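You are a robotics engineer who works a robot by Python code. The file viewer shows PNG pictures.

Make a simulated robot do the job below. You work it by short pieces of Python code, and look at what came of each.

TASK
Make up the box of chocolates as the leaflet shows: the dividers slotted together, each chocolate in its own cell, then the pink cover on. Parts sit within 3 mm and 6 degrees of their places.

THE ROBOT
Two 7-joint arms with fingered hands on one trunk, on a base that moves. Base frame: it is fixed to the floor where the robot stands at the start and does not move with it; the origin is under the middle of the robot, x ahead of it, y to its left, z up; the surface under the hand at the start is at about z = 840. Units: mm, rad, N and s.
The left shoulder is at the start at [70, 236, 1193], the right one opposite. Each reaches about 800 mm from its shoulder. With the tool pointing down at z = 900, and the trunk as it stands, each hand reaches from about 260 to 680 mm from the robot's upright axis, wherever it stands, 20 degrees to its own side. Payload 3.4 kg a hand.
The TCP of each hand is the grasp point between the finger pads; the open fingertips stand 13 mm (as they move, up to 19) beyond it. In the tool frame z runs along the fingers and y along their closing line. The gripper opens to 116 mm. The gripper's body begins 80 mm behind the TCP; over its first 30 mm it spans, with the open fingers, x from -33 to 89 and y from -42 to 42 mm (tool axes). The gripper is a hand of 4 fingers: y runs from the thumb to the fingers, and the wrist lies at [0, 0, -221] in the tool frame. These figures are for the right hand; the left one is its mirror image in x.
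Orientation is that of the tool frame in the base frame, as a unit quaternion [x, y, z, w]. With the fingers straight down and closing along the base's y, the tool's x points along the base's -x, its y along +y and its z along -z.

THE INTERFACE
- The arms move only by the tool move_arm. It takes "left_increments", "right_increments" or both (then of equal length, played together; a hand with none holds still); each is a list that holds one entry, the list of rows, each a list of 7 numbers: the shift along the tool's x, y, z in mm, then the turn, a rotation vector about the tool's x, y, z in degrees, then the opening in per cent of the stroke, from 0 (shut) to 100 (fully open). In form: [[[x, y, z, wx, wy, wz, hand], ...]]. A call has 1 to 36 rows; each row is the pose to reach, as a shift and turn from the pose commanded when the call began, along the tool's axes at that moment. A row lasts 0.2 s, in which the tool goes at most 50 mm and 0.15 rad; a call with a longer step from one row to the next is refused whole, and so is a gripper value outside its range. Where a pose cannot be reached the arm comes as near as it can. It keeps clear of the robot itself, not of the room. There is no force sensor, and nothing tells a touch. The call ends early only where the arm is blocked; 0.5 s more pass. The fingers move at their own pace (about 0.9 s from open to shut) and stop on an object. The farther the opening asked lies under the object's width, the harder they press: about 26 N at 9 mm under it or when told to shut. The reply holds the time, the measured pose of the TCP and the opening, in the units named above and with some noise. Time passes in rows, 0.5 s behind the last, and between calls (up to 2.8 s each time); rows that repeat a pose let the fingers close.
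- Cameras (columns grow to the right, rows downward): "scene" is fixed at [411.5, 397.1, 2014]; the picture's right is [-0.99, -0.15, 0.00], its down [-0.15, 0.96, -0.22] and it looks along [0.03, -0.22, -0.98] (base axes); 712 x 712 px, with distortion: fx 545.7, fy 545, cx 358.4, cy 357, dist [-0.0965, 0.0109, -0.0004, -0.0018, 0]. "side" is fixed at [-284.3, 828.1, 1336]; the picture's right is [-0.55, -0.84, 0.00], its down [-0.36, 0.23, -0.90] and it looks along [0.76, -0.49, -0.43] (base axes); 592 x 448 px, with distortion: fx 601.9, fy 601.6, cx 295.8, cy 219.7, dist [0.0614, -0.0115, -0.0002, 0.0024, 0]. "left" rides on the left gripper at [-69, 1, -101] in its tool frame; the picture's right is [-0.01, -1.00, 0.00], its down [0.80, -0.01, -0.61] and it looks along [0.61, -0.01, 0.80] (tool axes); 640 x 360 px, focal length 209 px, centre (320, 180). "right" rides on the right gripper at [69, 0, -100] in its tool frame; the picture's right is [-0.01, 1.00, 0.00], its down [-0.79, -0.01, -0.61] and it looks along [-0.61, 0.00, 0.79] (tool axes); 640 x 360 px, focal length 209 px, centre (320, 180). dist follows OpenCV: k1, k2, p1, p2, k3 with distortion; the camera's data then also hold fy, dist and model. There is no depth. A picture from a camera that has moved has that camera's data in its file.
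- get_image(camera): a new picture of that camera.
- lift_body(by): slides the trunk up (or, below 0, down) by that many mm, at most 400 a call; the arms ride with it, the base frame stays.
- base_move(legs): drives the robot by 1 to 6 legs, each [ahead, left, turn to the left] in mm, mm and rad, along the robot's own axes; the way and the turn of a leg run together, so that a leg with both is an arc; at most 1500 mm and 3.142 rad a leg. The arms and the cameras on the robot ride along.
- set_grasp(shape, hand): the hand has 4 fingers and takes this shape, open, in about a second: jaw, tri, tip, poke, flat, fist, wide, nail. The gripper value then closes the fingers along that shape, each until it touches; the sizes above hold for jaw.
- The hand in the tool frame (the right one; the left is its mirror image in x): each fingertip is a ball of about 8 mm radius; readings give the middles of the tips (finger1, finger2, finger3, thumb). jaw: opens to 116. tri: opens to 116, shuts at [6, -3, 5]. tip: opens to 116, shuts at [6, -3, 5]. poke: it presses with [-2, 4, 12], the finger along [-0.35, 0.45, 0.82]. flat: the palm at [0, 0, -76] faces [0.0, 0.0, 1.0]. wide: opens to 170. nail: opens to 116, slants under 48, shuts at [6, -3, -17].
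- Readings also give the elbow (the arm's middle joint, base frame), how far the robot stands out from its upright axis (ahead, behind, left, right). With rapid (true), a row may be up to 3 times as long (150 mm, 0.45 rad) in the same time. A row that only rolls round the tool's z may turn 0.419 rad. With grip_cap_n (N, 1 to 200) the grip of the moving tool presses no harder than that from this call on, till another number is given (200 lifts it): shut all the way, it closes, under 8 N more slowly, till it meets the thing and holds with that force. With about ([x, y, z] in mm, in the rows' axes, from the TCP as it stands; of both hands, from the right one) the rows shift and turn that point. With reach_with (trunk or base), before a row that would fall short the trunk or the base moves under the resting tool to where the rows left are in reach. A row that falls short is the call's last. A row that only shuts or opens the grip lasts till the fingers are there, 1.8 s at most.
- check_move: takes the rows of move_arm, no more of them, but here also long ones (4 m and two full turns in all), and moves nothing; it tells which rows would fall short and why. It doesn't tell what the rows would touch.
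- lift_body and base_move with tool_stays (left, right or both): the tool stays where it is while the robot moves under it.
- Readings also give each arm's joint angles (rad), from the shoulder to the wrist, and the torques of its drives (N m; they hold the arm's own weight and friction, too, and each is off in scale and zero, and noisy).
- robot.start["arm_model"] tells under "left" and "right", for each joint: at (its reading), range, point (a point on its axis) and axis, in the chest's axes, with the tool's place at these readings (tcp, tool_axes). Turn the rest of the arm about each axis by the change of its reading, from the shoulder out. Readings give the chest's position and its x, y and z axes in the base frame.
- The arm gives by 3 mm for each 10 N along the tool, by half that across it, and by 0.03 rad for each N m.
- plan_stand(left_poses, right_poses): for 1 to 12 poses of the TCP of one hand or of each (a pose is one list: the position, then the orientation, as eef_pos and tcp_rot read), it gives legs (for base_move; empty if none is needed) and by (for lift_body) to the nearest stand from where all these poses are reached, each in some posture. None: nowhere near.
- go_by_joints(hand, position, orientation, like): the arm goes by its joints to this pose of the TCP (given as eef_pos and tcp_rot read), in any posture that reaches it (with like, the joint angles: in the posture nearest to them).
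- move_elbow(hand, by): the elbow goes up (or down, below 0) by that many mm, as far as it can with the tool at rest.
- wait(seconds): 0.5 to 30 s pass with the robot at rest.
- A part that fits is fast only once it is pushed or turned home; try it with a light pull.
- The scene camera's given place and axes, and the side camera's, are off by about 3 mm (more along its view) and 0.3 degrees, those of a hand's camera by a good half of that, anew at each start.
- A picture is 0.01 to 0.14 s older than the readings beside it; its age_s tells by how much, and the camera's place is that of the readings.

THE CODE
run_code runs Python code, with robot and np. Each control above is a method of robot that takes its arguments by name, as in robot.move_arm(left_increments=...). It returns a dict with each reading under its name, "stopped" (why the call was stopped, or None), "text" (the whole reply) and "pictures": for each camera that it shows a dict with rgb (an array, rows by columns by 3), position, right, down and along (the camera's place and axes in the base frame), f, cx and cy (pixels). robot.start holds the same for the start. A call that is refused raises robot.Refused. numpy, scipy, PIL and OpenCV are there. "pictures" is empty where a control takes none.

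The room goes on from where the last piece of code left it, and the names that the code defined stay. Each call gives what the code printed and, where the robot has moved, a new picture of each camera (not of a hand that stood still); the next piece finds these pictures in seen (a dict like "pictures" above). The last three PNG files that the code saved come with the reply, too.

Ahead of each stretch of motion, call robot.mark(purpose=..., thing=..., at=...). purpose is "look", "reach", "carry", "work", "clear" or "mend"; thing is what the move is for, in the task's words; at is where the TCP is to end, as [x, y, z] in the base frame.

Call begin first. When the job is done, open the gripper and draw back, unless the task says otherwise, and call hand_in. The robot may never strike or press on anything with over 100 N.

Request:
begin()

```text
The code runs in /workdir/runs/start0.
time: 0.0
left_eef_pos: [344.3, 452.9, 1123.5]
left_tcp_rot: [0.0, 1.0, -0.001, -0.001]
left_opening: 116.0
left_shape: jaw
left_fingertips: [[-19.1, 66.7, 4.5], [18.8, 66.7, 4.7], [18.8, -65.5, 4.9], [-19.2, -66.4, 4.8]]
left_joint angles: [0.454, 2.066, -0.271, 1.916, 2.065, -1.623, 1.751]
left_joint torques: [4.4, 9.26, 4.86, -3.25, 0.02, -0.02, 0.02]
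left_elbow: [40.8, 482.0, 1317.7]
right_eef_pos: [410.4, 39.5, 1176.3]
right_tcp_rot: [0.0, 1.0, -0.001, -0.001]
right_opening: 116.0
right_shape: jaw
right_fingertips: [[18.6, 66.0, 4.9], [-19.4, 65.6, 4.2], [-19.2, -66.4, 4.9], [19.5, -66.3, 5.3]]
right_joint angles: [1.798, 0.061, -1.171, 1.388, 1.737, -2.011, -0.162]
right_joint torques: [11.71, 1.18, 4.88, 0.3, 0.14, 0.01, 0.0]
right_elbow: [335.9, -225.6, 1267.4]
trunk travel left (down, up): [-700.0, 240.0]
robot x, y, heading: [3.6, -2.9, -0.003]
stands out: [450.0, 263.0, 550.0, 298.0]
chest position: [2.2, 1.9, 1193.0]
chest axes: [[1.0, 0.0, -0.0021], [0.0, 1.0, -0.0017], [0.0021, 0.0017, 1.0]]
at 0 s; pictures: scene, right, left, side
```

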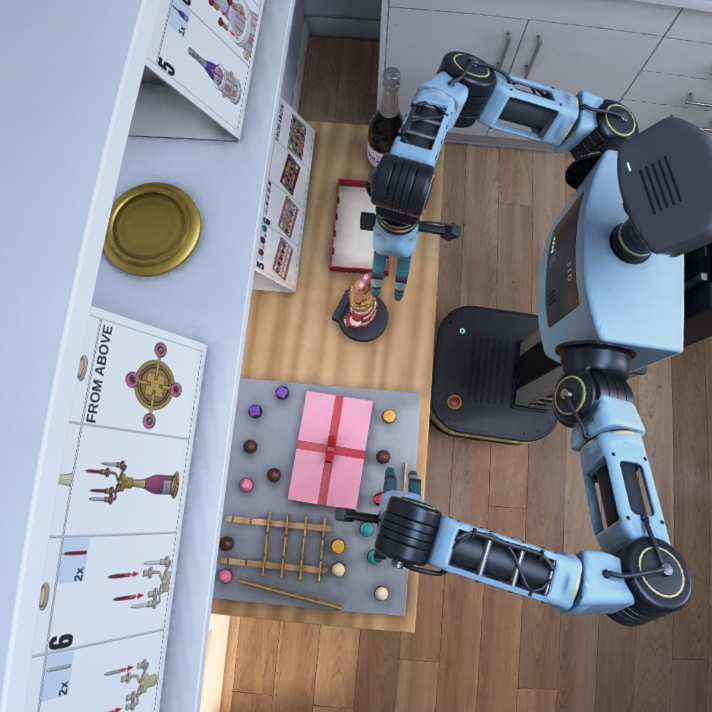

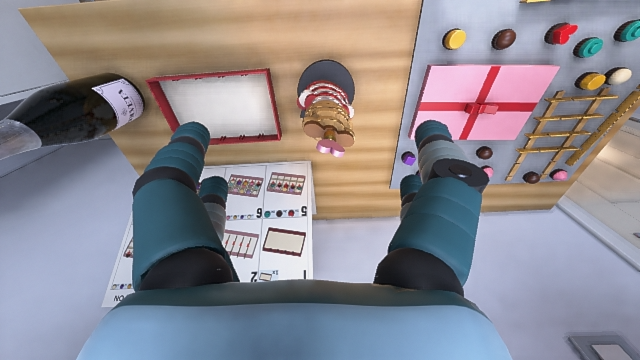

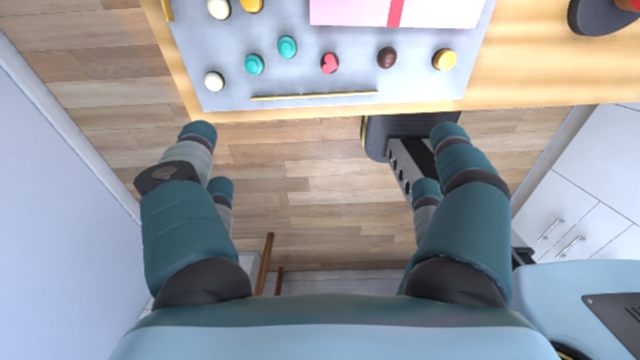

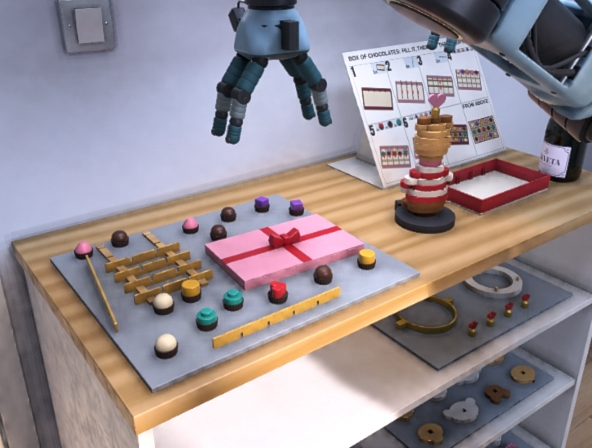

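```python
from PIL import Image
import cv2, os
print(os.getcwd(), os.listdir('.'))
print(robot.start.keys())
P=robot.start['pictures']
for k,v in P.items():
    print(k,{a:(b if a!='rgb' else b.shape) for a,b in v.items()})
def crop(img,box,s,name):
    im=Image.fromarray(img).crop(box)
    im=im.resize((int(im.width*s),int(im.height*s)),Image.BICUBIC)
    im.save(name)
crop(P['scene']['rgb'],(200,360,440,640),4,'a.png')
crop(P['side']['rgb'],(330,30,570,230),5,'b.png')
crop(P['scene']['rgb'],(240,80,400,320),5,'c.png')
print(robot.start['arm_model'])
```

```text
/workdir/runs/start0 ['now.json', '.link', '.new', '.mark', '.shown', 'printed.txt', 'pics']
dict_keys(['stopped', 'text', 'time', 'left_eef_pos', 'left_tcp_rot', 'left_opening', 'left_shape', 'left_fingertips', 'left_joint angles', 'left_joint torques', 'left_elbow', 'right_eef_pos', 'right_tcp_rot', 'right_opening', 'right_shape', 'right_fingertips', 'right_joint angles', 'right_joint torques', 'right_elbow', 'trunk travel left (down, up)', 'robot x, y, heading', 'stands out', 'chest position', 'chest axes', 'pictures', 'arm_model'])
scene {'position': array([ 411.5,  397.1, 2014. ]), 'right': array([-0.9888, -0.1495,  0.    ]), 'down': array([-0.1458,  0.9644, -0.2206]), 'along': array([ 0.033 , -0.2181, -0.9754]), 'f': 545.7, 'cx': 358.4, 'cy': 357.0, 'fy': 545.0, 'dist': array([-0.0965,  0.0109, -0.0004, -0.0018,  0.    ]), 'model': 'radial', 'age_s': 0.043, 'rgb': (712, 712, 3)}
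right {'position': array([ 340.1,   40.3, 1276.4]), 'right': array([9.5e-03, 1.0e+00, 4.0e-04]), 'down': array([ 0.7968, -0.0079,  0.6043]), 'along': array([ 0.6043, -0.0055, -0.7968]), 'f': 209.4, 'cx': 320.0, 'cy': 180.0, 'age_s': 0.043, 'rgb': (360, 640, 3)}
left {'position': array([ 413.8,  454.3, 1223.6]), 'right': array([ 9.4e-03, -1.0e+00,  9.0e-04]), 'down': array([-0.7941, -0.0069,  0.6077]), 'along': array([-0.6076, -0.0064, -0.7942]), 'f': 209.4, 'cx': 320.0, 'cy': 180.0, 'age_s': 0.044, 'rgb': (360, 640, 3)}
side {'position': array([-284.3,  828.1, 1336. ]), 'right': array([-0.5467, -0.8373,  0.    ]), 'down': array([-0.3569,  0.233 , -0.9046]), 'along': array([ 0.7575, -0.4945, -0.4263]), 'f': 601.9, 'cx': 295.8, 'cy': 219.7, 'fy': 601.6, 'dist': array([ 0.0614, -0.0115, -0.0002,  0.0024,  0.    ]), 'model': 'radial', 'age_s': 0.029, 'rgb': (448, 592, 3)}
{'left': {'at': [0.45361, 2.06664, -0.2707, 1.91672, 2.06472, -1.62316, 1.75057], 'range': [[-1.15192, 2.96706], [-0.40143, 2.56563], [-2.56563, 2.56563], [0.03491, 2.51327], [-2.86234, 2.86234], [-2.00713, 2.00713], [-3.00197, 3.00197]], 'point': [[67.5, 167.2, 0.5], [67.5, 234.1, 0.6], [50.3, 306.2, 35.8], [38.0, 478.1, 124.0], [137.1, 485.7, 143.0], [339.9, 448.8, 154.4], [340.1, 448.9, 99.4]], 'axis': [[0.0, -1.0, -0.0017], [0.8979, -0.0007, 0.4402], [0.2094, -0.8788, -0.4287], [0.1329, 0.4599, -0.8779], [-0.9824, 0.1786, -0.0552], [-0.1787, -0.9839, -0.0026], [-0.0032, -0.002, 1.0]], 'slides': [False, False, False, False, False, False, False], 'tcp': [340.6, 449.3, -67.0], 'tool_axes': [[-1.0, -0.0001, -0.0032], [-0.0002, 1.0, 0.002], [0.0032, 0.002, -1.0]]}, 'right': {'at': [1.79804, 0.06126, -1.17077, 1.38736, 1.73608, -2.01079, -0.16214], 'range': [[-1.15192, 2.96706], [-0.40143, 2.56563], [-2.56563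, 2.56563], [0.03491, 2.51327], [-2.86234, 2.86234], [-2.00713, 2.00713], [-3.00197, 3.00197]], 'point': [[67.5, -171.2, -0.1], [67.5, -238.1, -0.2], [147.2, -243.2, 18.4], [332.3, -228.7, 73.1], [373.9, -148.6, 119.1], [403.7, 35.5, 207.5], [403.9, 35.6, 152.5]], 'axis': [[0.0, -1.0, -0.0017], [0.2273, 0.0017, -0.9738], [0.972, -0.0617, 0.2268], [-0.2326, -0.3903, 0.8908], [0.1443, 0.892, 0.4285], [0.987, -0.1608, 0.0025], [0.0029, 0.0024, -1.0]], 'slides': [False, False, False, False, False, False, False], 'tcp': [404.3, 36.0, -13.9], 'tool_axes': [[-1.0, -0.0007, -0.0029], [-0.0007, 1.0, 0.0024], [0.0029, 0.0024, -1.0]]}}
at 0 s; pictures: a.png, b.png, c.png
```

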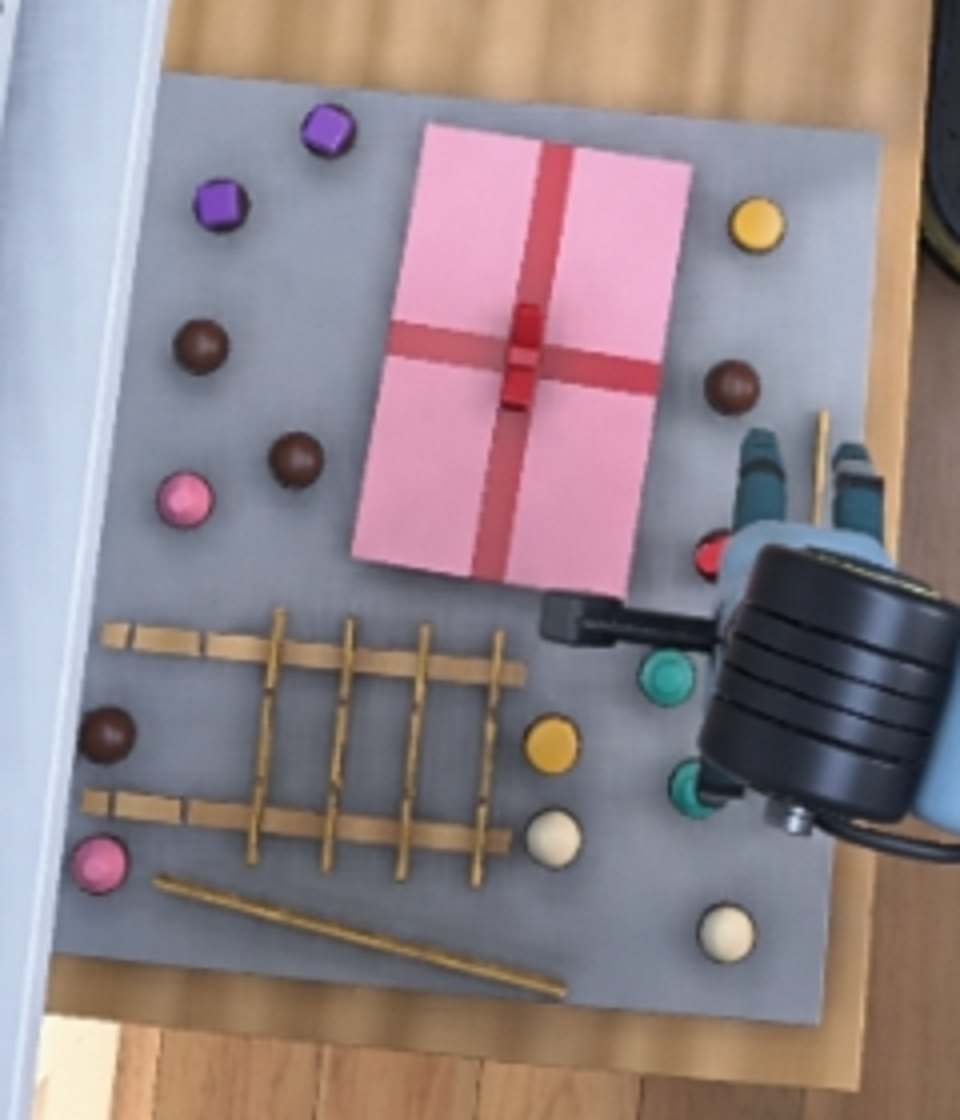

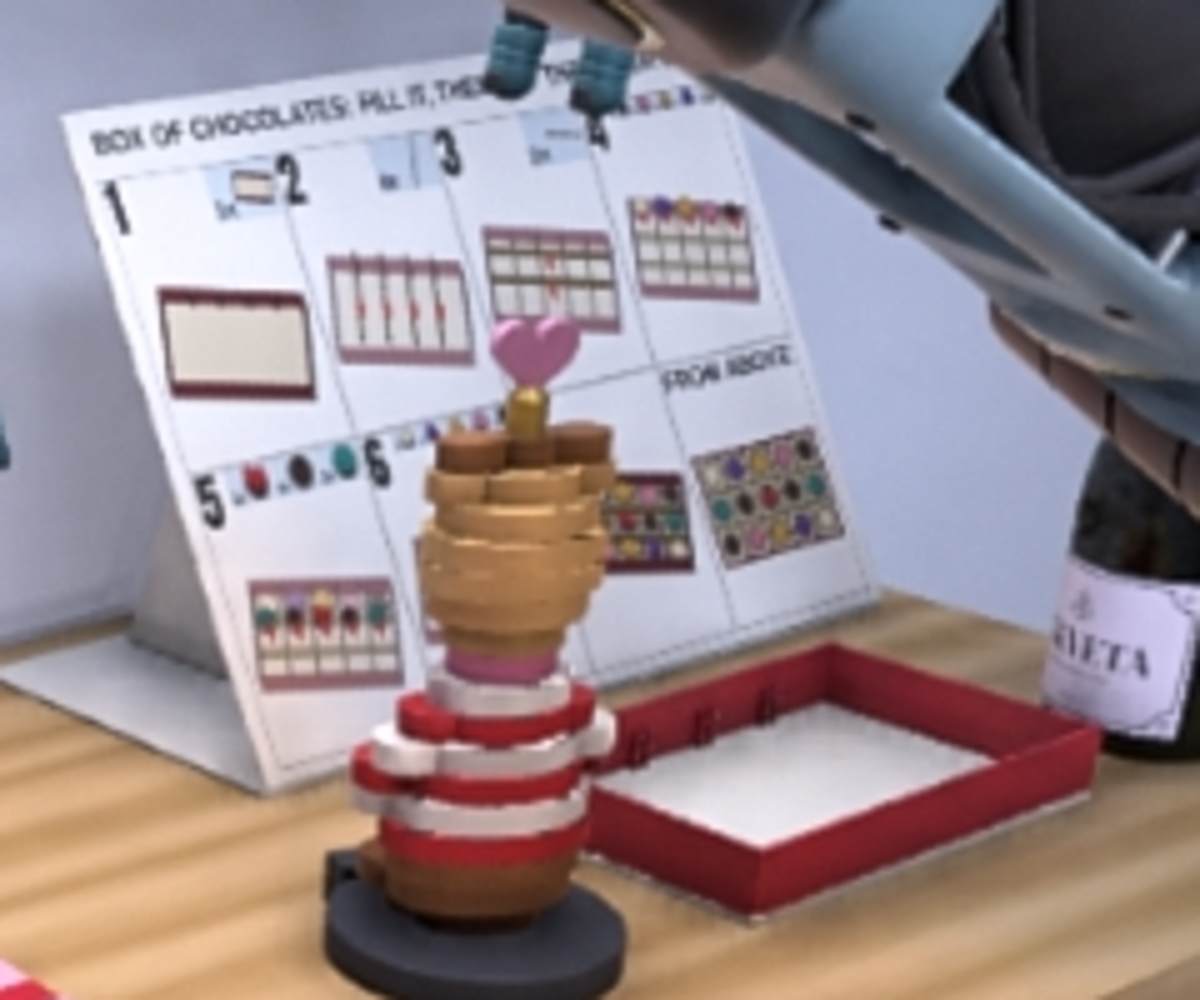

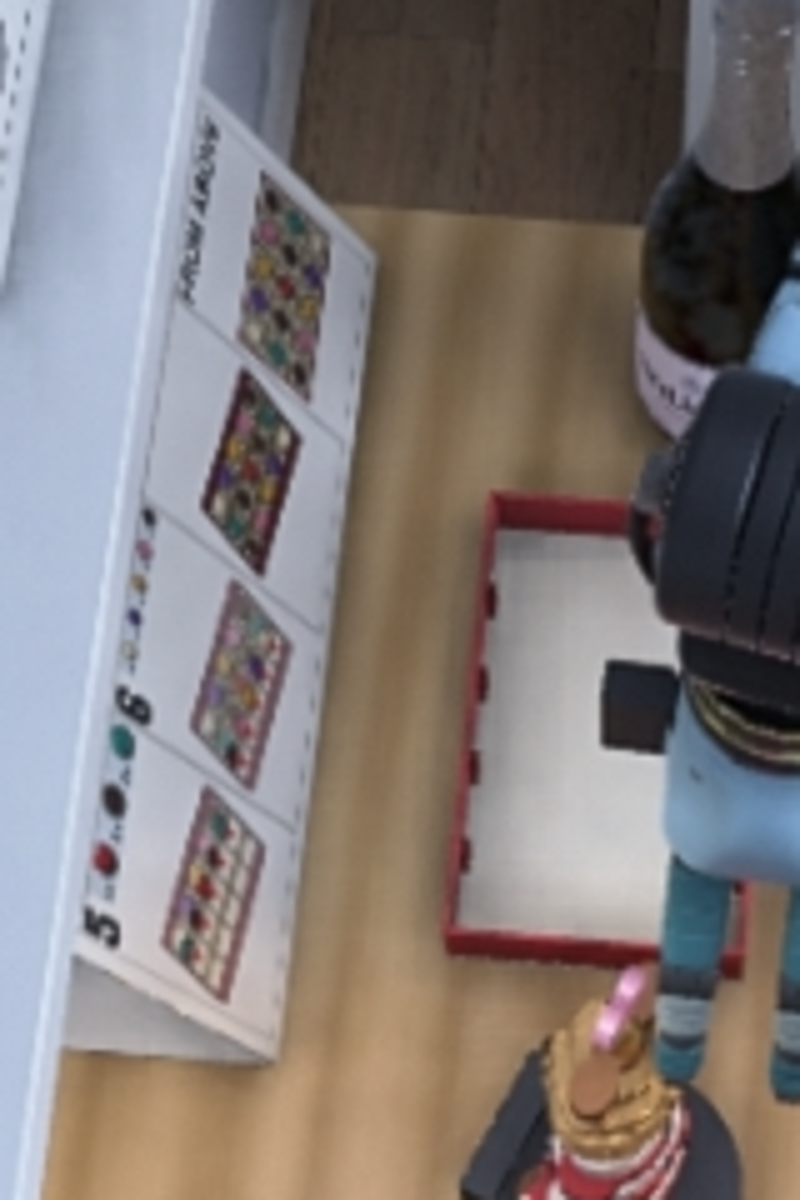

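```python
crop(np.ascontiguousarray(P['right']['rgb'][::-1,::-1]),(320,40,550,310),4.5,'a.png')
crop(P['side']['rgb'],(40,180,400,400),4,'b.png')
crop(np.ascontiguousarray(P['right']['rgb'][::-1,::-1]),(0,160,260,360),5,'c.png')
```

```text
at 0 s; pictures: a.png, b.png, c.png
```

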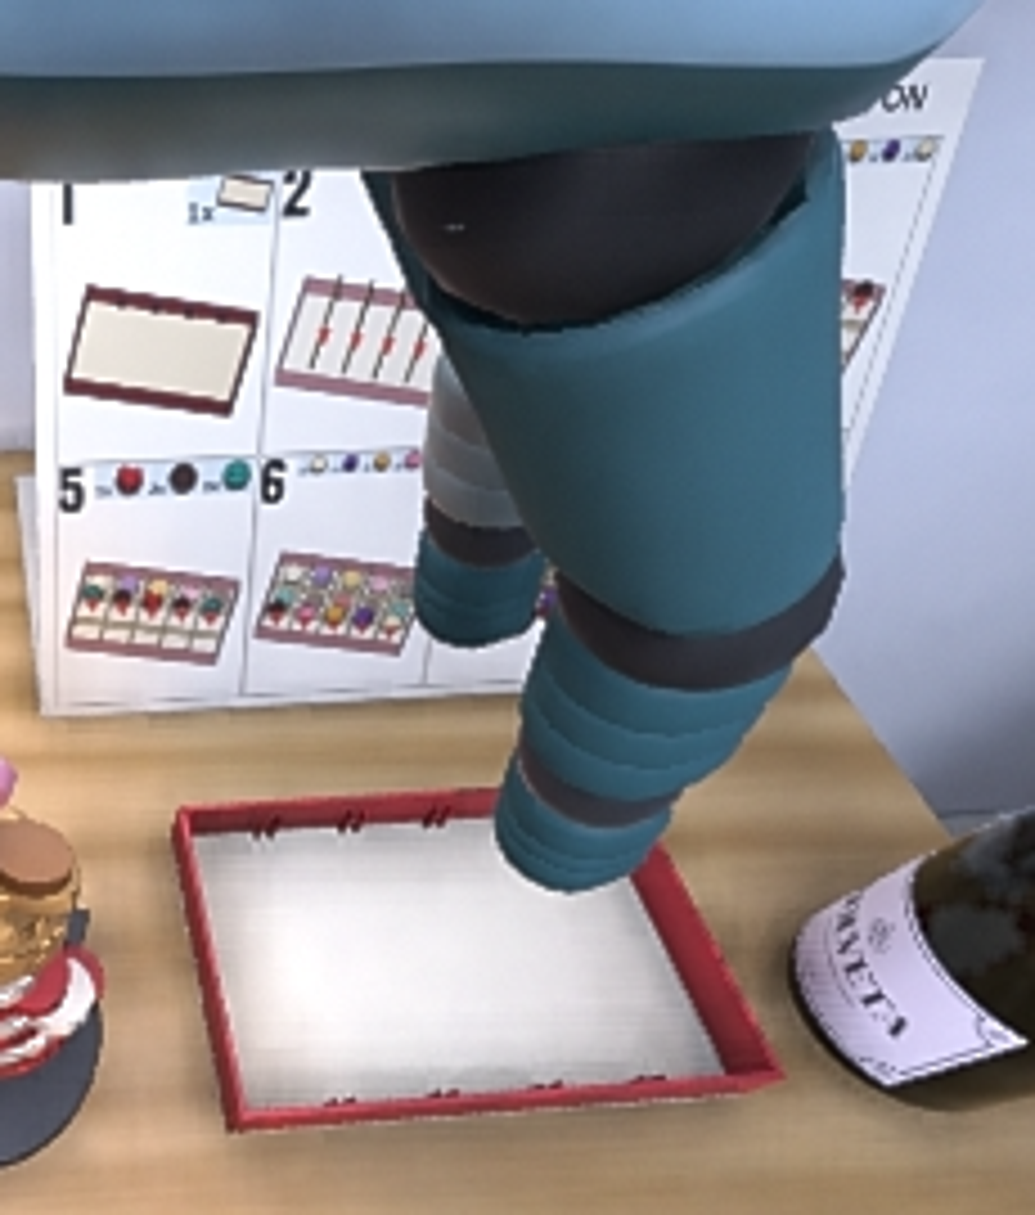

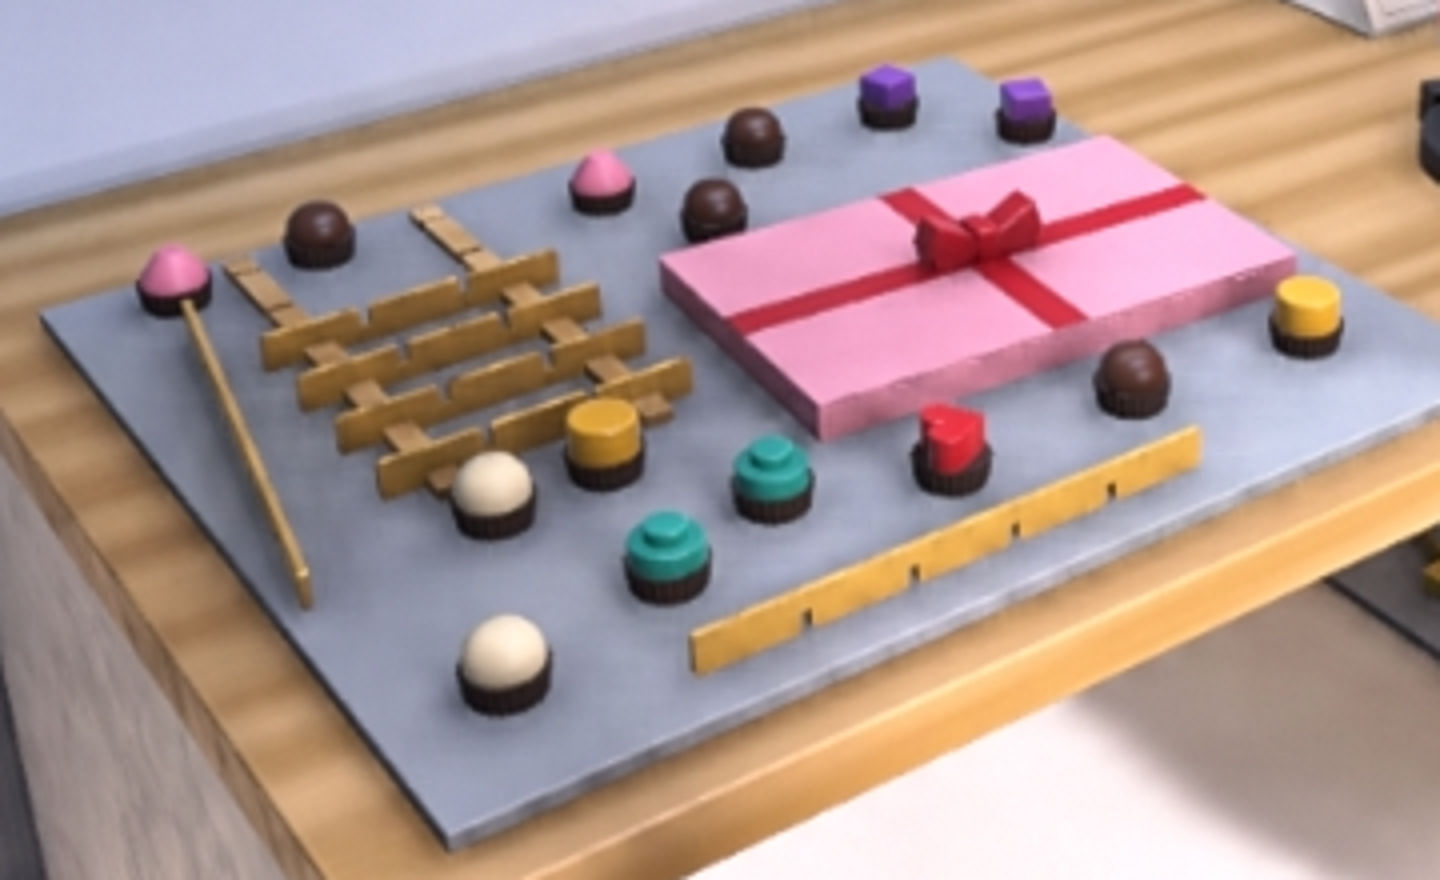

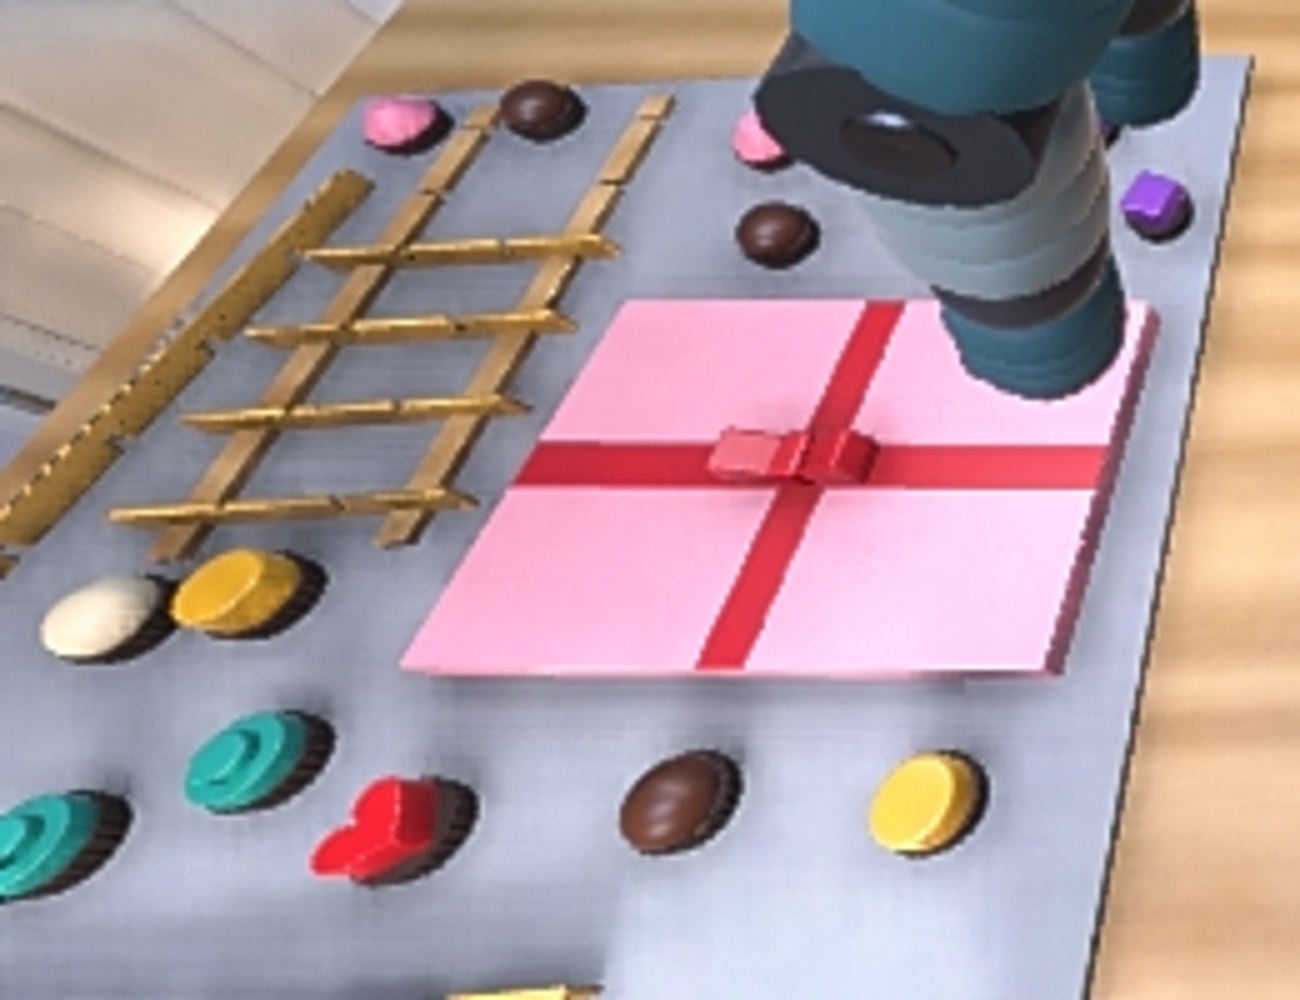

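```python
from scipy.spatial.transform import Rotation as Rot
from PIL import ImageDraw
np.set_printoptions(precision=2,suppress=True,linewidth=160)
def camR(c):
    R=np.array([c['right'],c['down'],c['along']],float)
    u,s,vt=np.linalg.svd(R); return u@vt
def camK(c): return np.array([[c['f'],0,c['cx']],[0,c.get('fy',c['f']),c['cy']],[0,0,1.]])
def proj(c,X):
    X=np.asarray(X,float); sh=X.shape[:-1]
    Y=(X.reshape(-1,3)-c['position'])@camR(c).T
    x=Y[:,0]/Y[:,2]; y=Y[:,1]/Y[:,2]
    if c.get('dist') is not None:
        k1,k2,p1,p2,k3=c['dist']; r2=x*x+y*y; d=1+k1*r2+k2*r2**2+k3*r2**3
        x,y=x*d+2*p1*x*y+p2*(r2+2*x*x), y*d+p1*(r2+2*y*y)+2*p2*x*y
    return np.stack([c['f']*x+c['cx'],c.get('fy',c['f'])*y+c['cy']],-1).reshape(sh+(2,))
def ray(c,uv):
    d=np.array(c['dist'],float) if c.get('dist') is not None else np.zeros(5)
    p=cv2.undistortPointsIter(np.array(uv,float).reshape(-1,1,2),camK(c),d,None,None,(3,50,1e-9)).reshape(2)
    v=camR(c).T@np.array([p[0],p[1],1.]); return v/np.linalg.norm(v)
def onz(c,uv,z):
    v=ray(c,uv); return c['position']+v*(z-c['position'][2])/v[2]
def tri(obs):
    A=np.zeros((3,3));b=np.zeros(3)
    for c,uv in obs:
        v=ray(c,uv);M=np.eye(3)-np.outer(v,v);A+=M;b+=M@c['position']
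    X=np.linalg.solve(A,b)
    return X,[np.round(proj(c,X)-uv,1) for c,uv in obs]
def grab(cam,n=4):
    ims=[]
    for i in range(n):
        r=robot.get_image(camera=cam); ims.append(r['pictures'][cam])
    c=dict(ims[-1]); c['rgb']=np.mean([i['rgb'].astype(float) for i in ims],0).round().astype(np.uint8)
    for k in ('position','right','down','along'): c[k]=np.mean([i[k] for i in ims],0)
    return c
def ortho(c,x0,x1,y0,y1,z,s,name=None,grid=0,pts=None):
    # picture: up=+x, left=+y
    xs=x1-(np.arange(int((x1-x0)*s))+.5)/s; ys=y1-(np.arange(int((y1-y0)*s))+.5)/s
    X,Y=np.meshgrid(xs,ys,indexing='ij')
    uv=proj(c,np.stack([X,Y,np.full_like(X,z)],-1)).astype(np.float32)
    im=Image.fromarray(cv2.remap(c['rgb'],uv[...,0],uv[...,1],cv2.INTER_CUBIC))
    d=ImageDraw.Draw(im,'RGBA')
    if grid:
        for x in np.arange(np.ceil(x0/grid)*grid,x1,grid):
            d.line([(0,(x1-x)*s),(im.width,(x1-x)*s)],fill=(0,255,255,70)); d.text((2,(x1-x)*s),'%d'%x,fill=(0,0,255,255))
        for y in np.arange(np.ceil(y0/grid)*grid,y1,grid):
            d.line([((y1-y)*s,0),((y1-y)*s,im.height)],fill=(0,255,255,70)); d.text(((y1-y)*s+2,2),'%d'%y,fill=(0,0,255,255))
    if pts is not None:
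        for p in pts:
            u,v=(y1-p[1])*s,(x1-p[0])*s; d.line([(u-5,v),(u+5,v)],fill=(0,255,0,255)); d.line([(u,v-5),(u,v+5)],fill=(0,255,0,255))
    if name: im.save(name)
    return im
S0={k:grab(k,6) for k in ('scene','side','left','right')}
for k in S0: print(k,S0[k]['position'])
ortho(S0['scene'],250,750,170,720,860,2.2,'a.png',50)
ortho(S0['side'],250,750,170,720,860,2.2,'b.png',50)
ortho(S0['scene'],250,750,-400,200,860,2.0,'c.png',50)
```

```text
scene [ 411.5  397.1 2014. ]
side [-284.3  828.1 1336. ]
left [ 413.8  454.3 1223.6]
right [ 340.1   40.3 1276.4]
at 0 s; pictures: a.png, b.png, c.png
```

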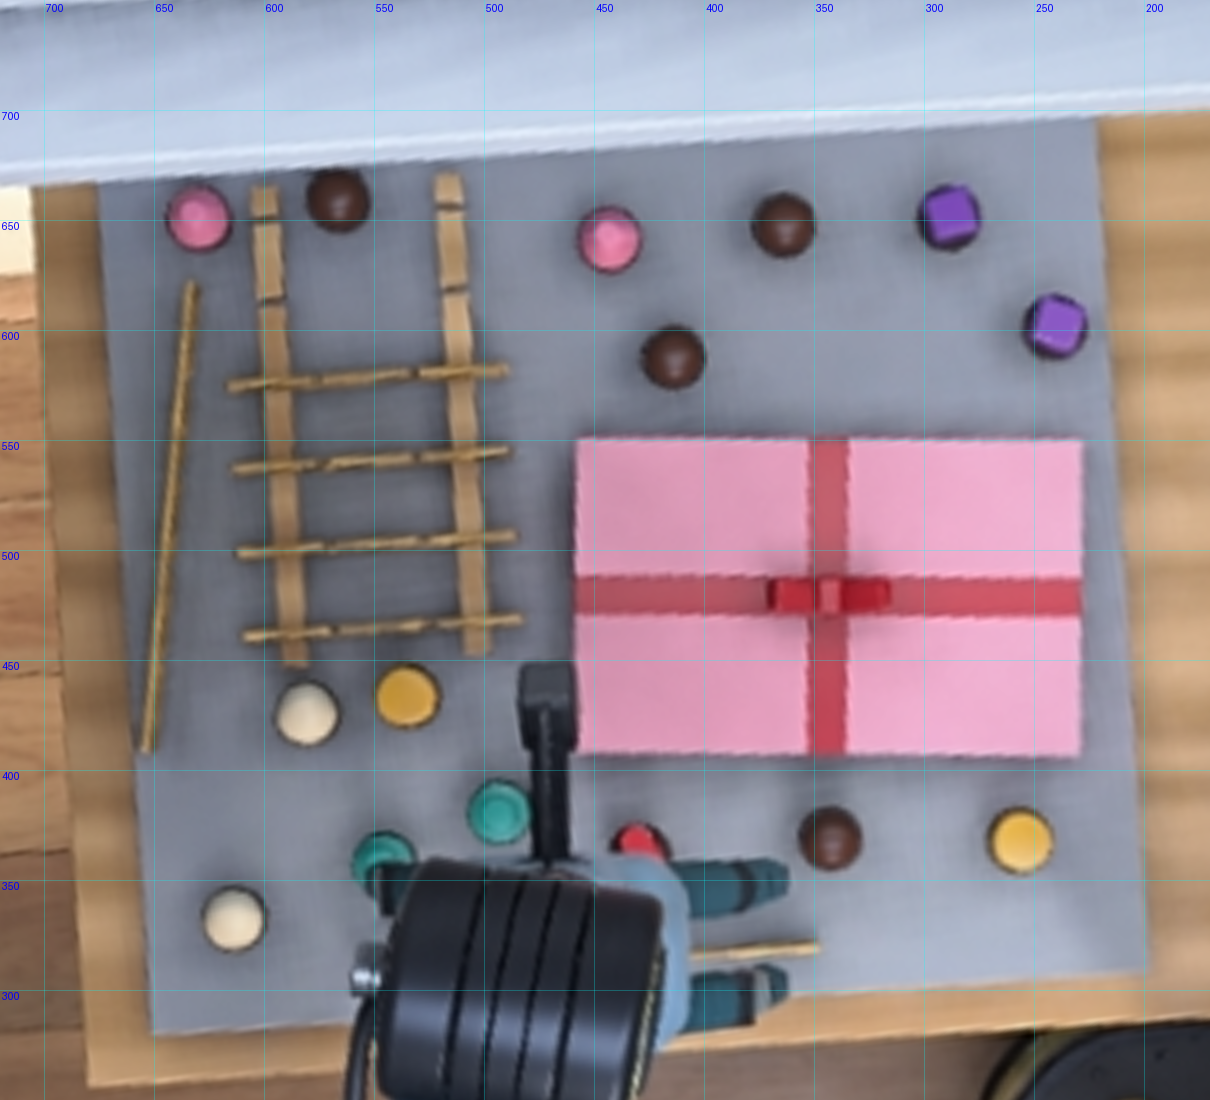

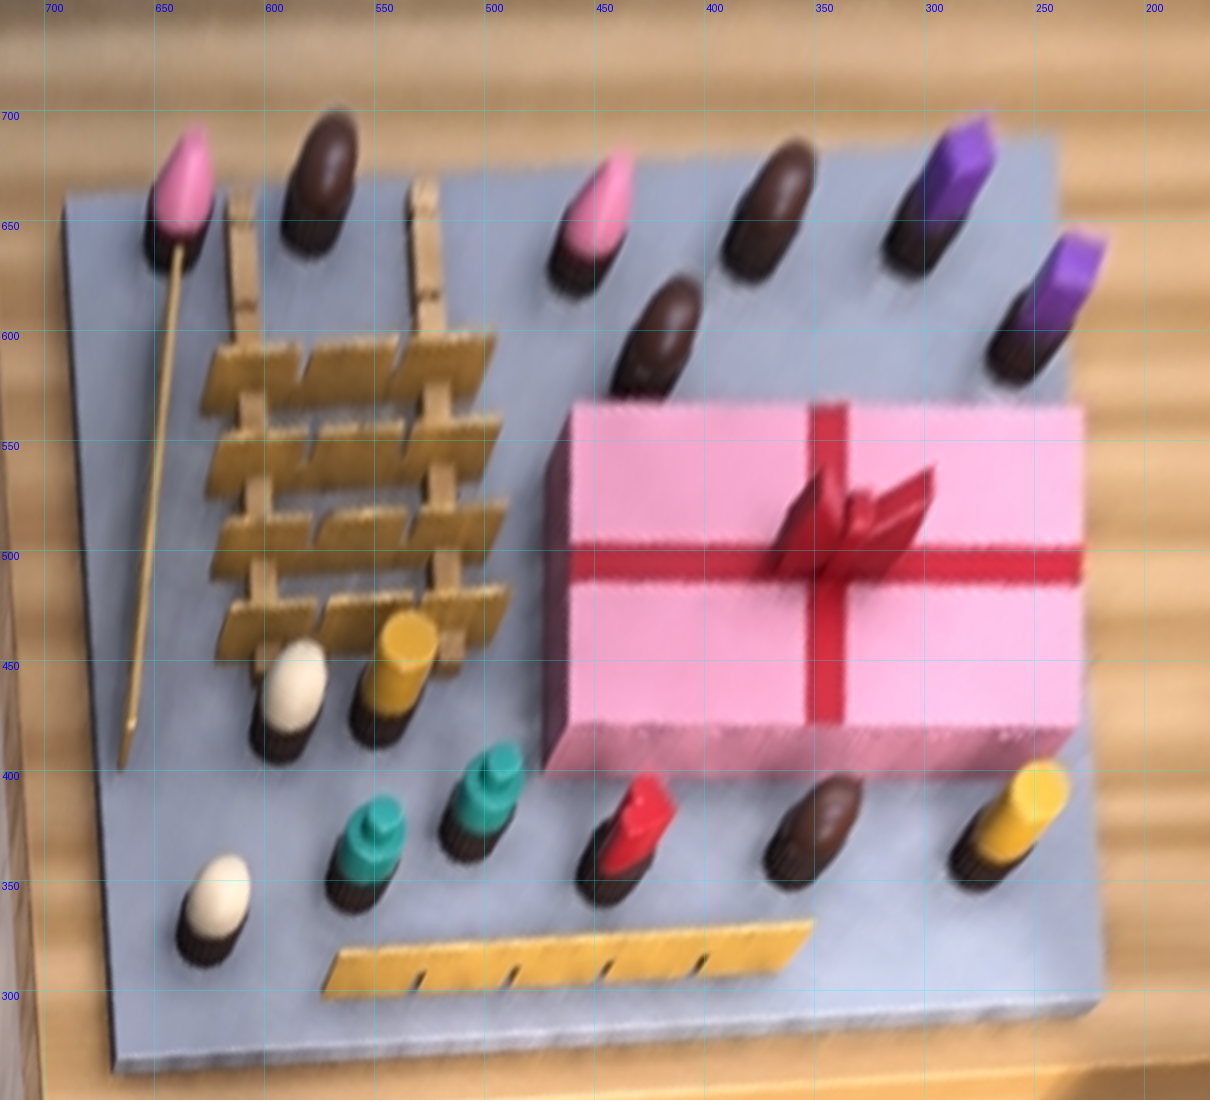

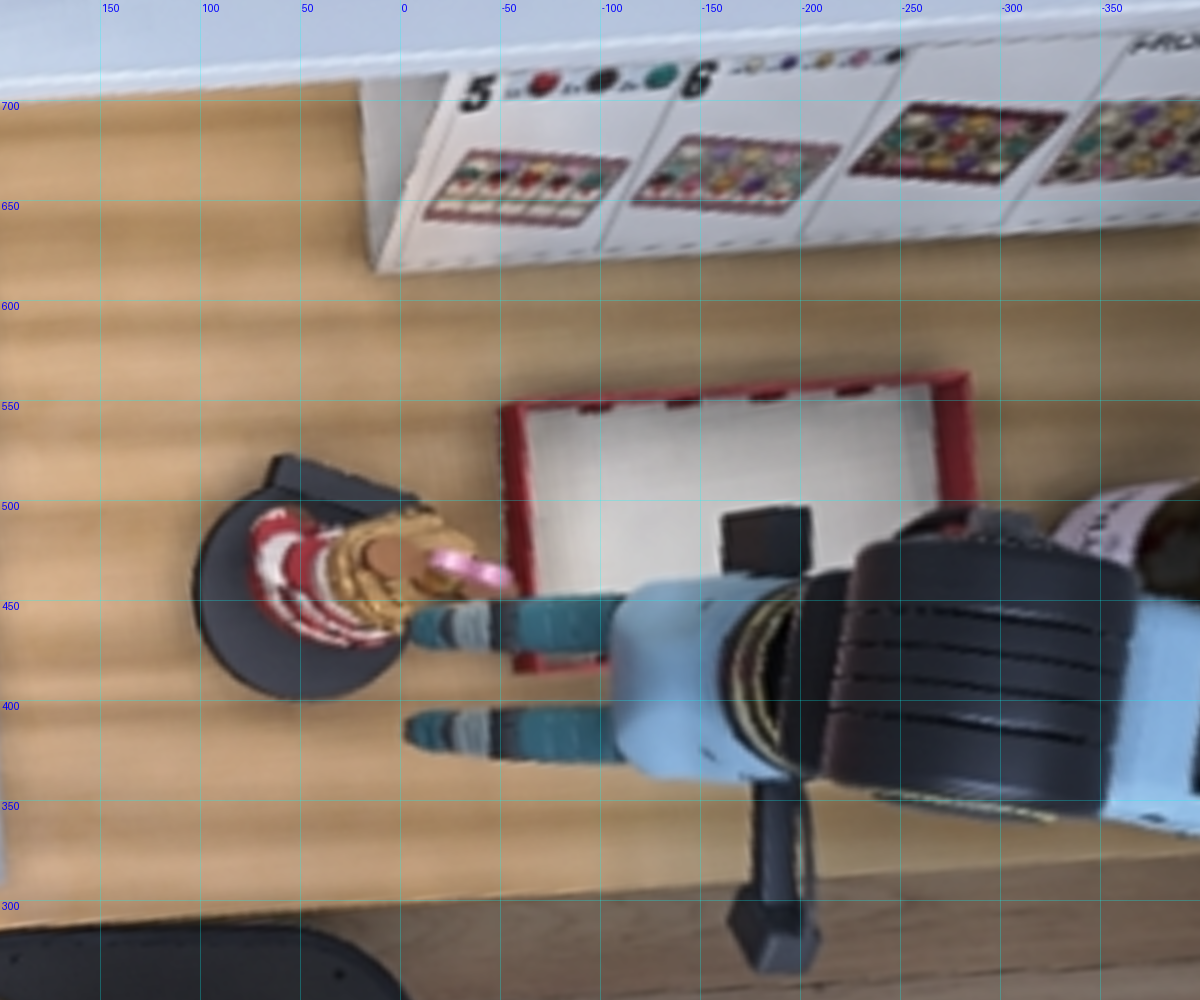

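```python
r=robot.get_image(camera='right'); print(r.keys()); print(r['text'])
def zoom(c,box,s,name,pts=None,step=10,lines=None):
    im=Image.fromarray(c['rgb']).crop(box); im=im.resize((int(im.width*s),int(im.height*s)),Image.BICUBIC)
    d=ImageDraw.Draw(im,'RGBA')
    f=lambda p:((p[0]+.5-box[0])*s,(p[1]+.5-box[1])*s)
    if step:
        for u in range(int(np.ceil(box[0]/step)*step),box[2],step):
            x=f((u,0))[0]; d.line([(x,0),(x,8)],fill=(255,255,0,255)); d.text((x+2,8),str(u),fill=(255,255,0,255))
        for v in range(int(np.ceil(box[1]/step)*step),box[3],step):
            y=f((0,v))[1]; d.line([(0,y),(8,y)],fill=(255,255,0,255)); d.text((10,y-5),str(v),fill=(255,255,0,255))
    if pts is not None:
        for p in pts:
            x,y=f(p); d.line([(x-4,y),(x+4,y)],fill=(0,255,0,255)); d.line([(x,y-4),(x,y+4)],fill=(0,255,0,255))
    if lines is not None:
        for L in lines:
            d.line([f(p) for p in L],fill=(0,255,0,200))
    if name: im.save(name)
    return im
zoom(S0['right'],(130,50,370,180),6,'a.png')
zoom(S0['side'],(380,80,592,240),7,'b.png')
zoom(S0['scene'],(300,50,480,360),4,'c.png')
```

```text
dict_keys(['stopped', 'text', 'taken', 'pictures'])
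taken
at 0 s; pictures: a.png, b.png, c.png
```

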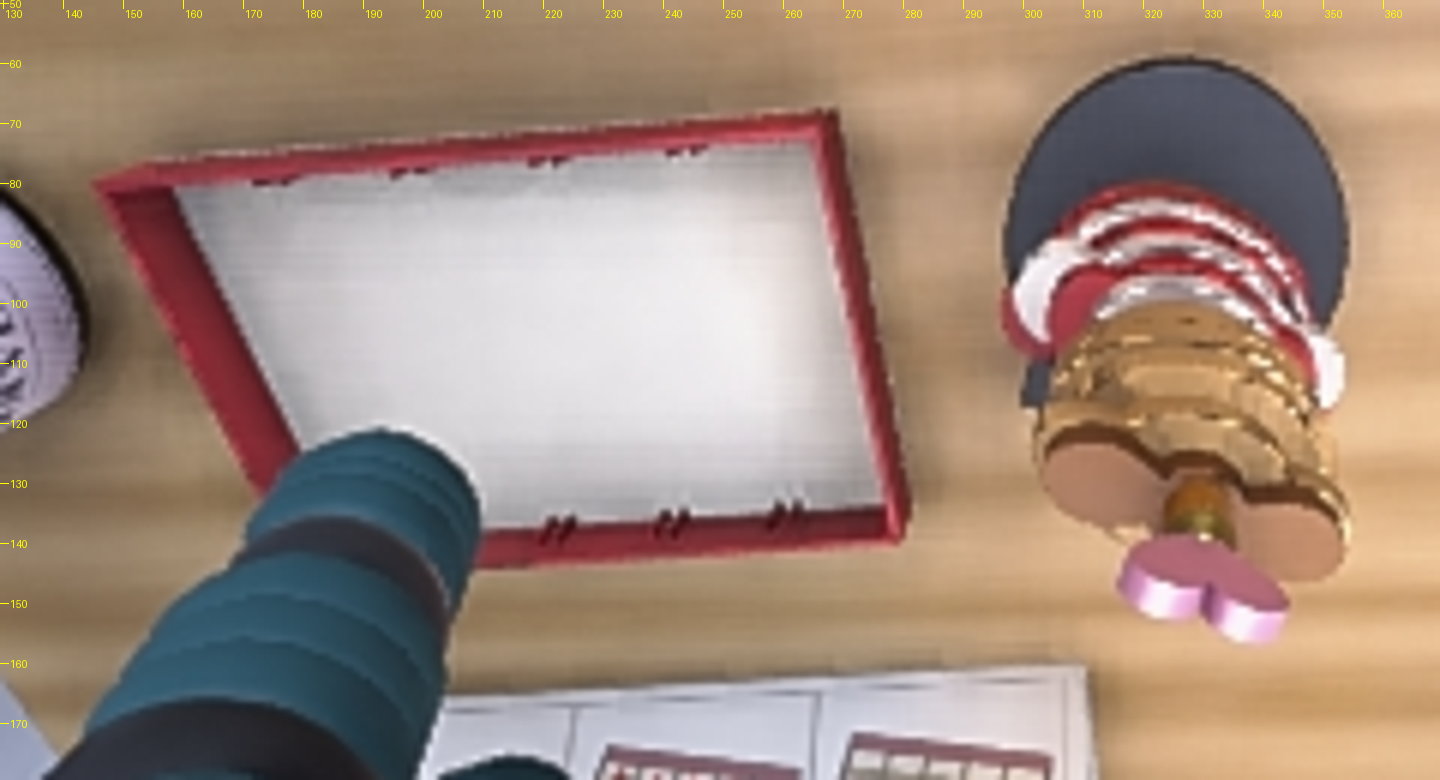

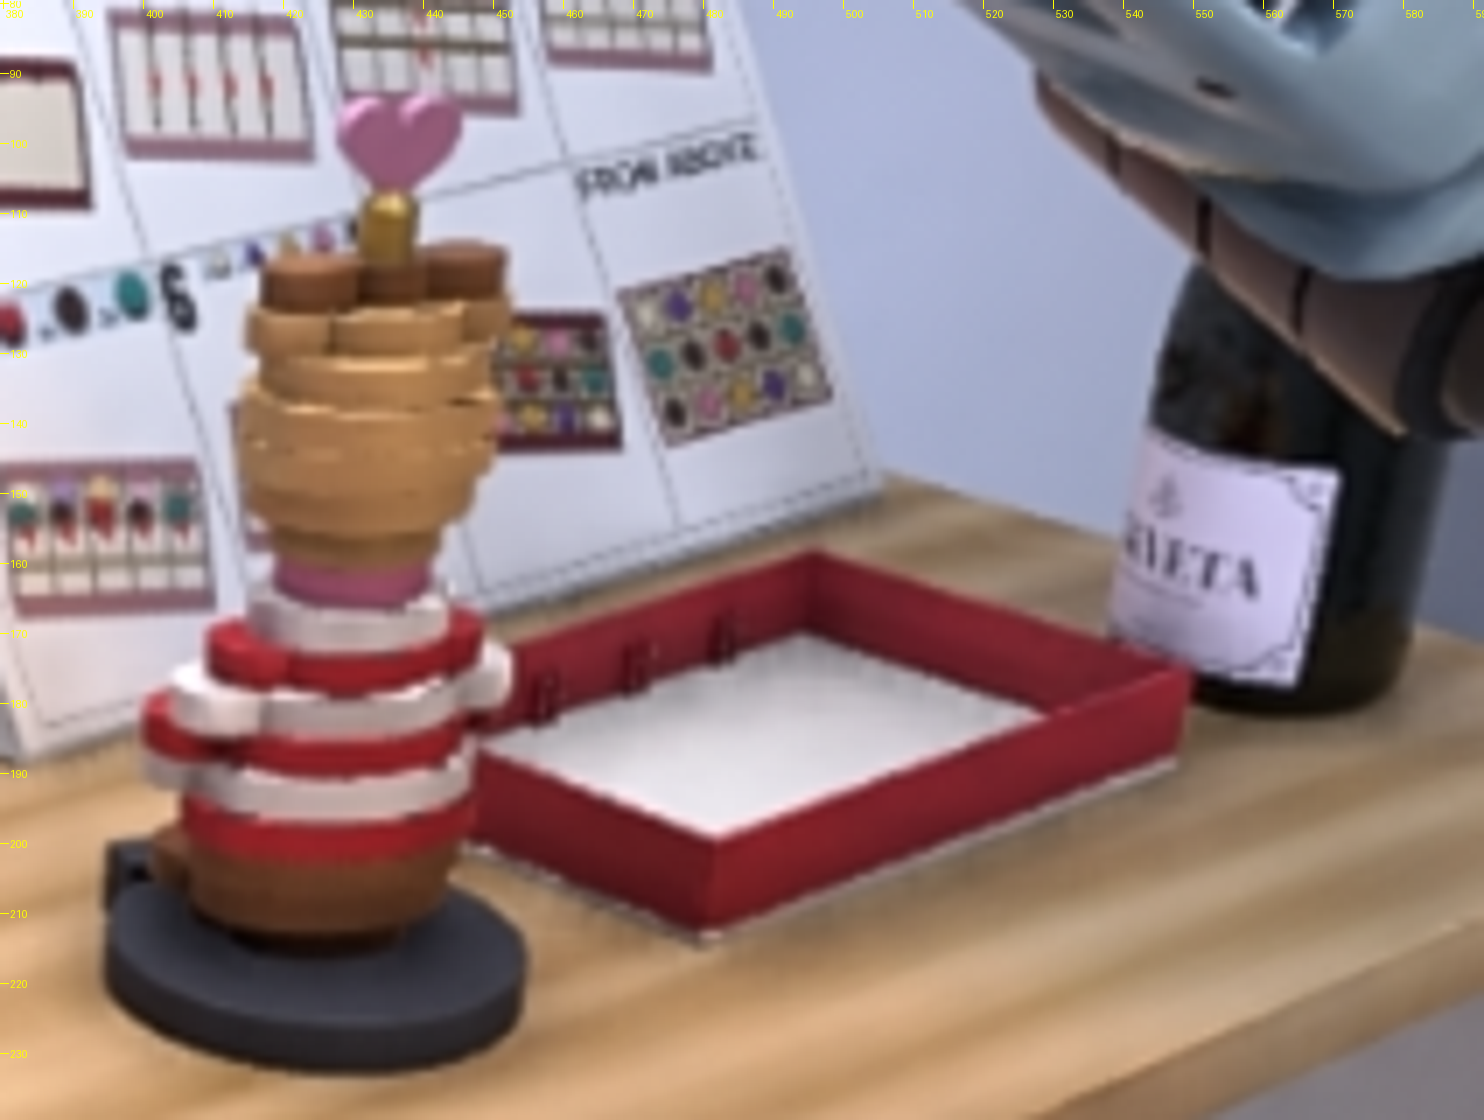

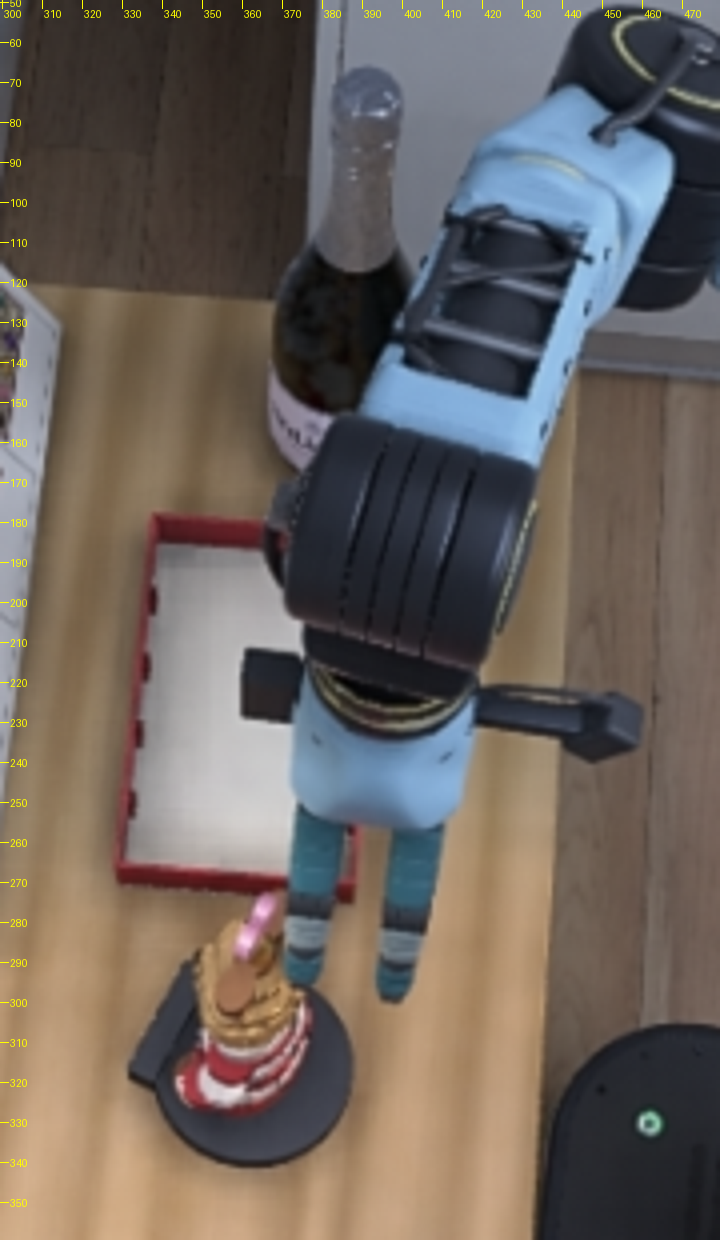

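```python
sc,sd,rc,lc=S0['scene'],S0['side'],S0['right'],S0['left']
def T(name,*obs):
    X,e=tri(list(obs)); print(name,X,e); return X
T('box near-left top',(sd,(480.3,199.5)),(rc,(268.5,68.3)),(sc,(388,271.5)))
T('box near-right top',(sd,(548,175.5)),(rc,(144.7,80)))
T('box far-right top',(sd,(494,157.5)),(sc,(337,177.5)))
T('box far-left top',(rc,(280,140)),(sc,(328.5,265.5)))
T('box far-right floor',(sd,(492.8,170)),(sc,(338.5,185.5)))
T('heart notch',(sd,(435,96)),(rc,(331,152)),(sc,(363.3,278.5)))
print('bottle base', onz(sd,(560,181),840), onz(rc,(144,104),840))
for z in (1100,1130,1160,1190): print('bottle top',onz(sc,(391,73),z))
print('leaflet corners',onz(sd,(382,188.5),840),onz(sd,(505.5,149),840),onz(sc,(295.5,292),840),onz(sc,(315,131),840))
print('base', [onz(sc,p,z) for p in [(437,350),(433,400),(480,306),(480,440)] for z in (200,)])
print('cabinet', [onz(sc,p,0) for p in [(450,138),(560,145)]], [onz(sc,p,880) for p in [(400,8),(660,35)]])
print('chair', [onz(lc,p,0) for p in [(270,234),(281,268)]])
print('left floor/wall', [onz(lc,p,0) for p in [(0,35),(135,218),(300,270),(510,245)]])
zoom(S0['left'],(130,0,500,130),4,'a.png')
```

```text
box near-left top [410.44 -51.51 878.18] [array([ 2.7, -0.1]), array([-1.6,  4.8]), array([1.1, 3.5])]
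box near-right top [ 421.42 -263.86  878.83] [array([ 1.8, -0.4]), array([2.4, 1.4])]
box far-right top [ 566.54 -272.55  874.75] [array([ 2. , -0.4]), array([-1.5,  1.2])]
box far-left top [545.62 -52.44 866.82] [array([-2.2,  1.5]), array([0.7, 2.5])]
box far-right floor [ 562.95 -269.33  846.  ] [array([ 1.7, -0.3]), array([-1.2,  1. ])]
heart notch [ 456.02   49.12 1081.1 ] [array([3.2, 0.1]), array([-1.9,  4.1]), array([-0.5,  3.4])]
bottle base [ 446.6  -343.89  840.  ] [ 471.93 -321.67  840.  ]
bottle top [ 464.62 -395.82 1100.  ]
bottle top [ 462.87 -369.79 1130.  ]
bottle top [ 461.13 -343.77 1160.  ]
bottle top [ 459.39 -317.74 1190.  ]
leaflet corners [627.89   9.55 840.  ] [ 659.1  -424.03  840.  ] [615.1    6.05 840.  ] [ 643.17 -418.18  840.  ]
base [array([210.15, -73.15, 200.  ]), array([202.9 , 100.59, 200.  ]), array([  78.69, -253.66,  200.  ]), array([ 31.09, 210.86, 200.  ])]
cabinet [array([  236.67, -1056.22,     0.  ]), array([ -236.88, -1105.03,     0.  ])] [array([ 481.19, -799.81,  880.  ]), array([-216.3 , -849.14,  880.  ])]
chair [array([-1149.42,   896.72,     0.  ]), array([-1727.35,   855.95,     0.  ])]
left floor/wall [array([ 341.3 , 1989.89,    0.  ]), array([-944.47, 2019.36,    0.  ]), array([-1766.44,   651.98,     0.  ]), array([-1297.24, -1398.83,     0.  ])]
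at 0 s; pictures: a.png
```

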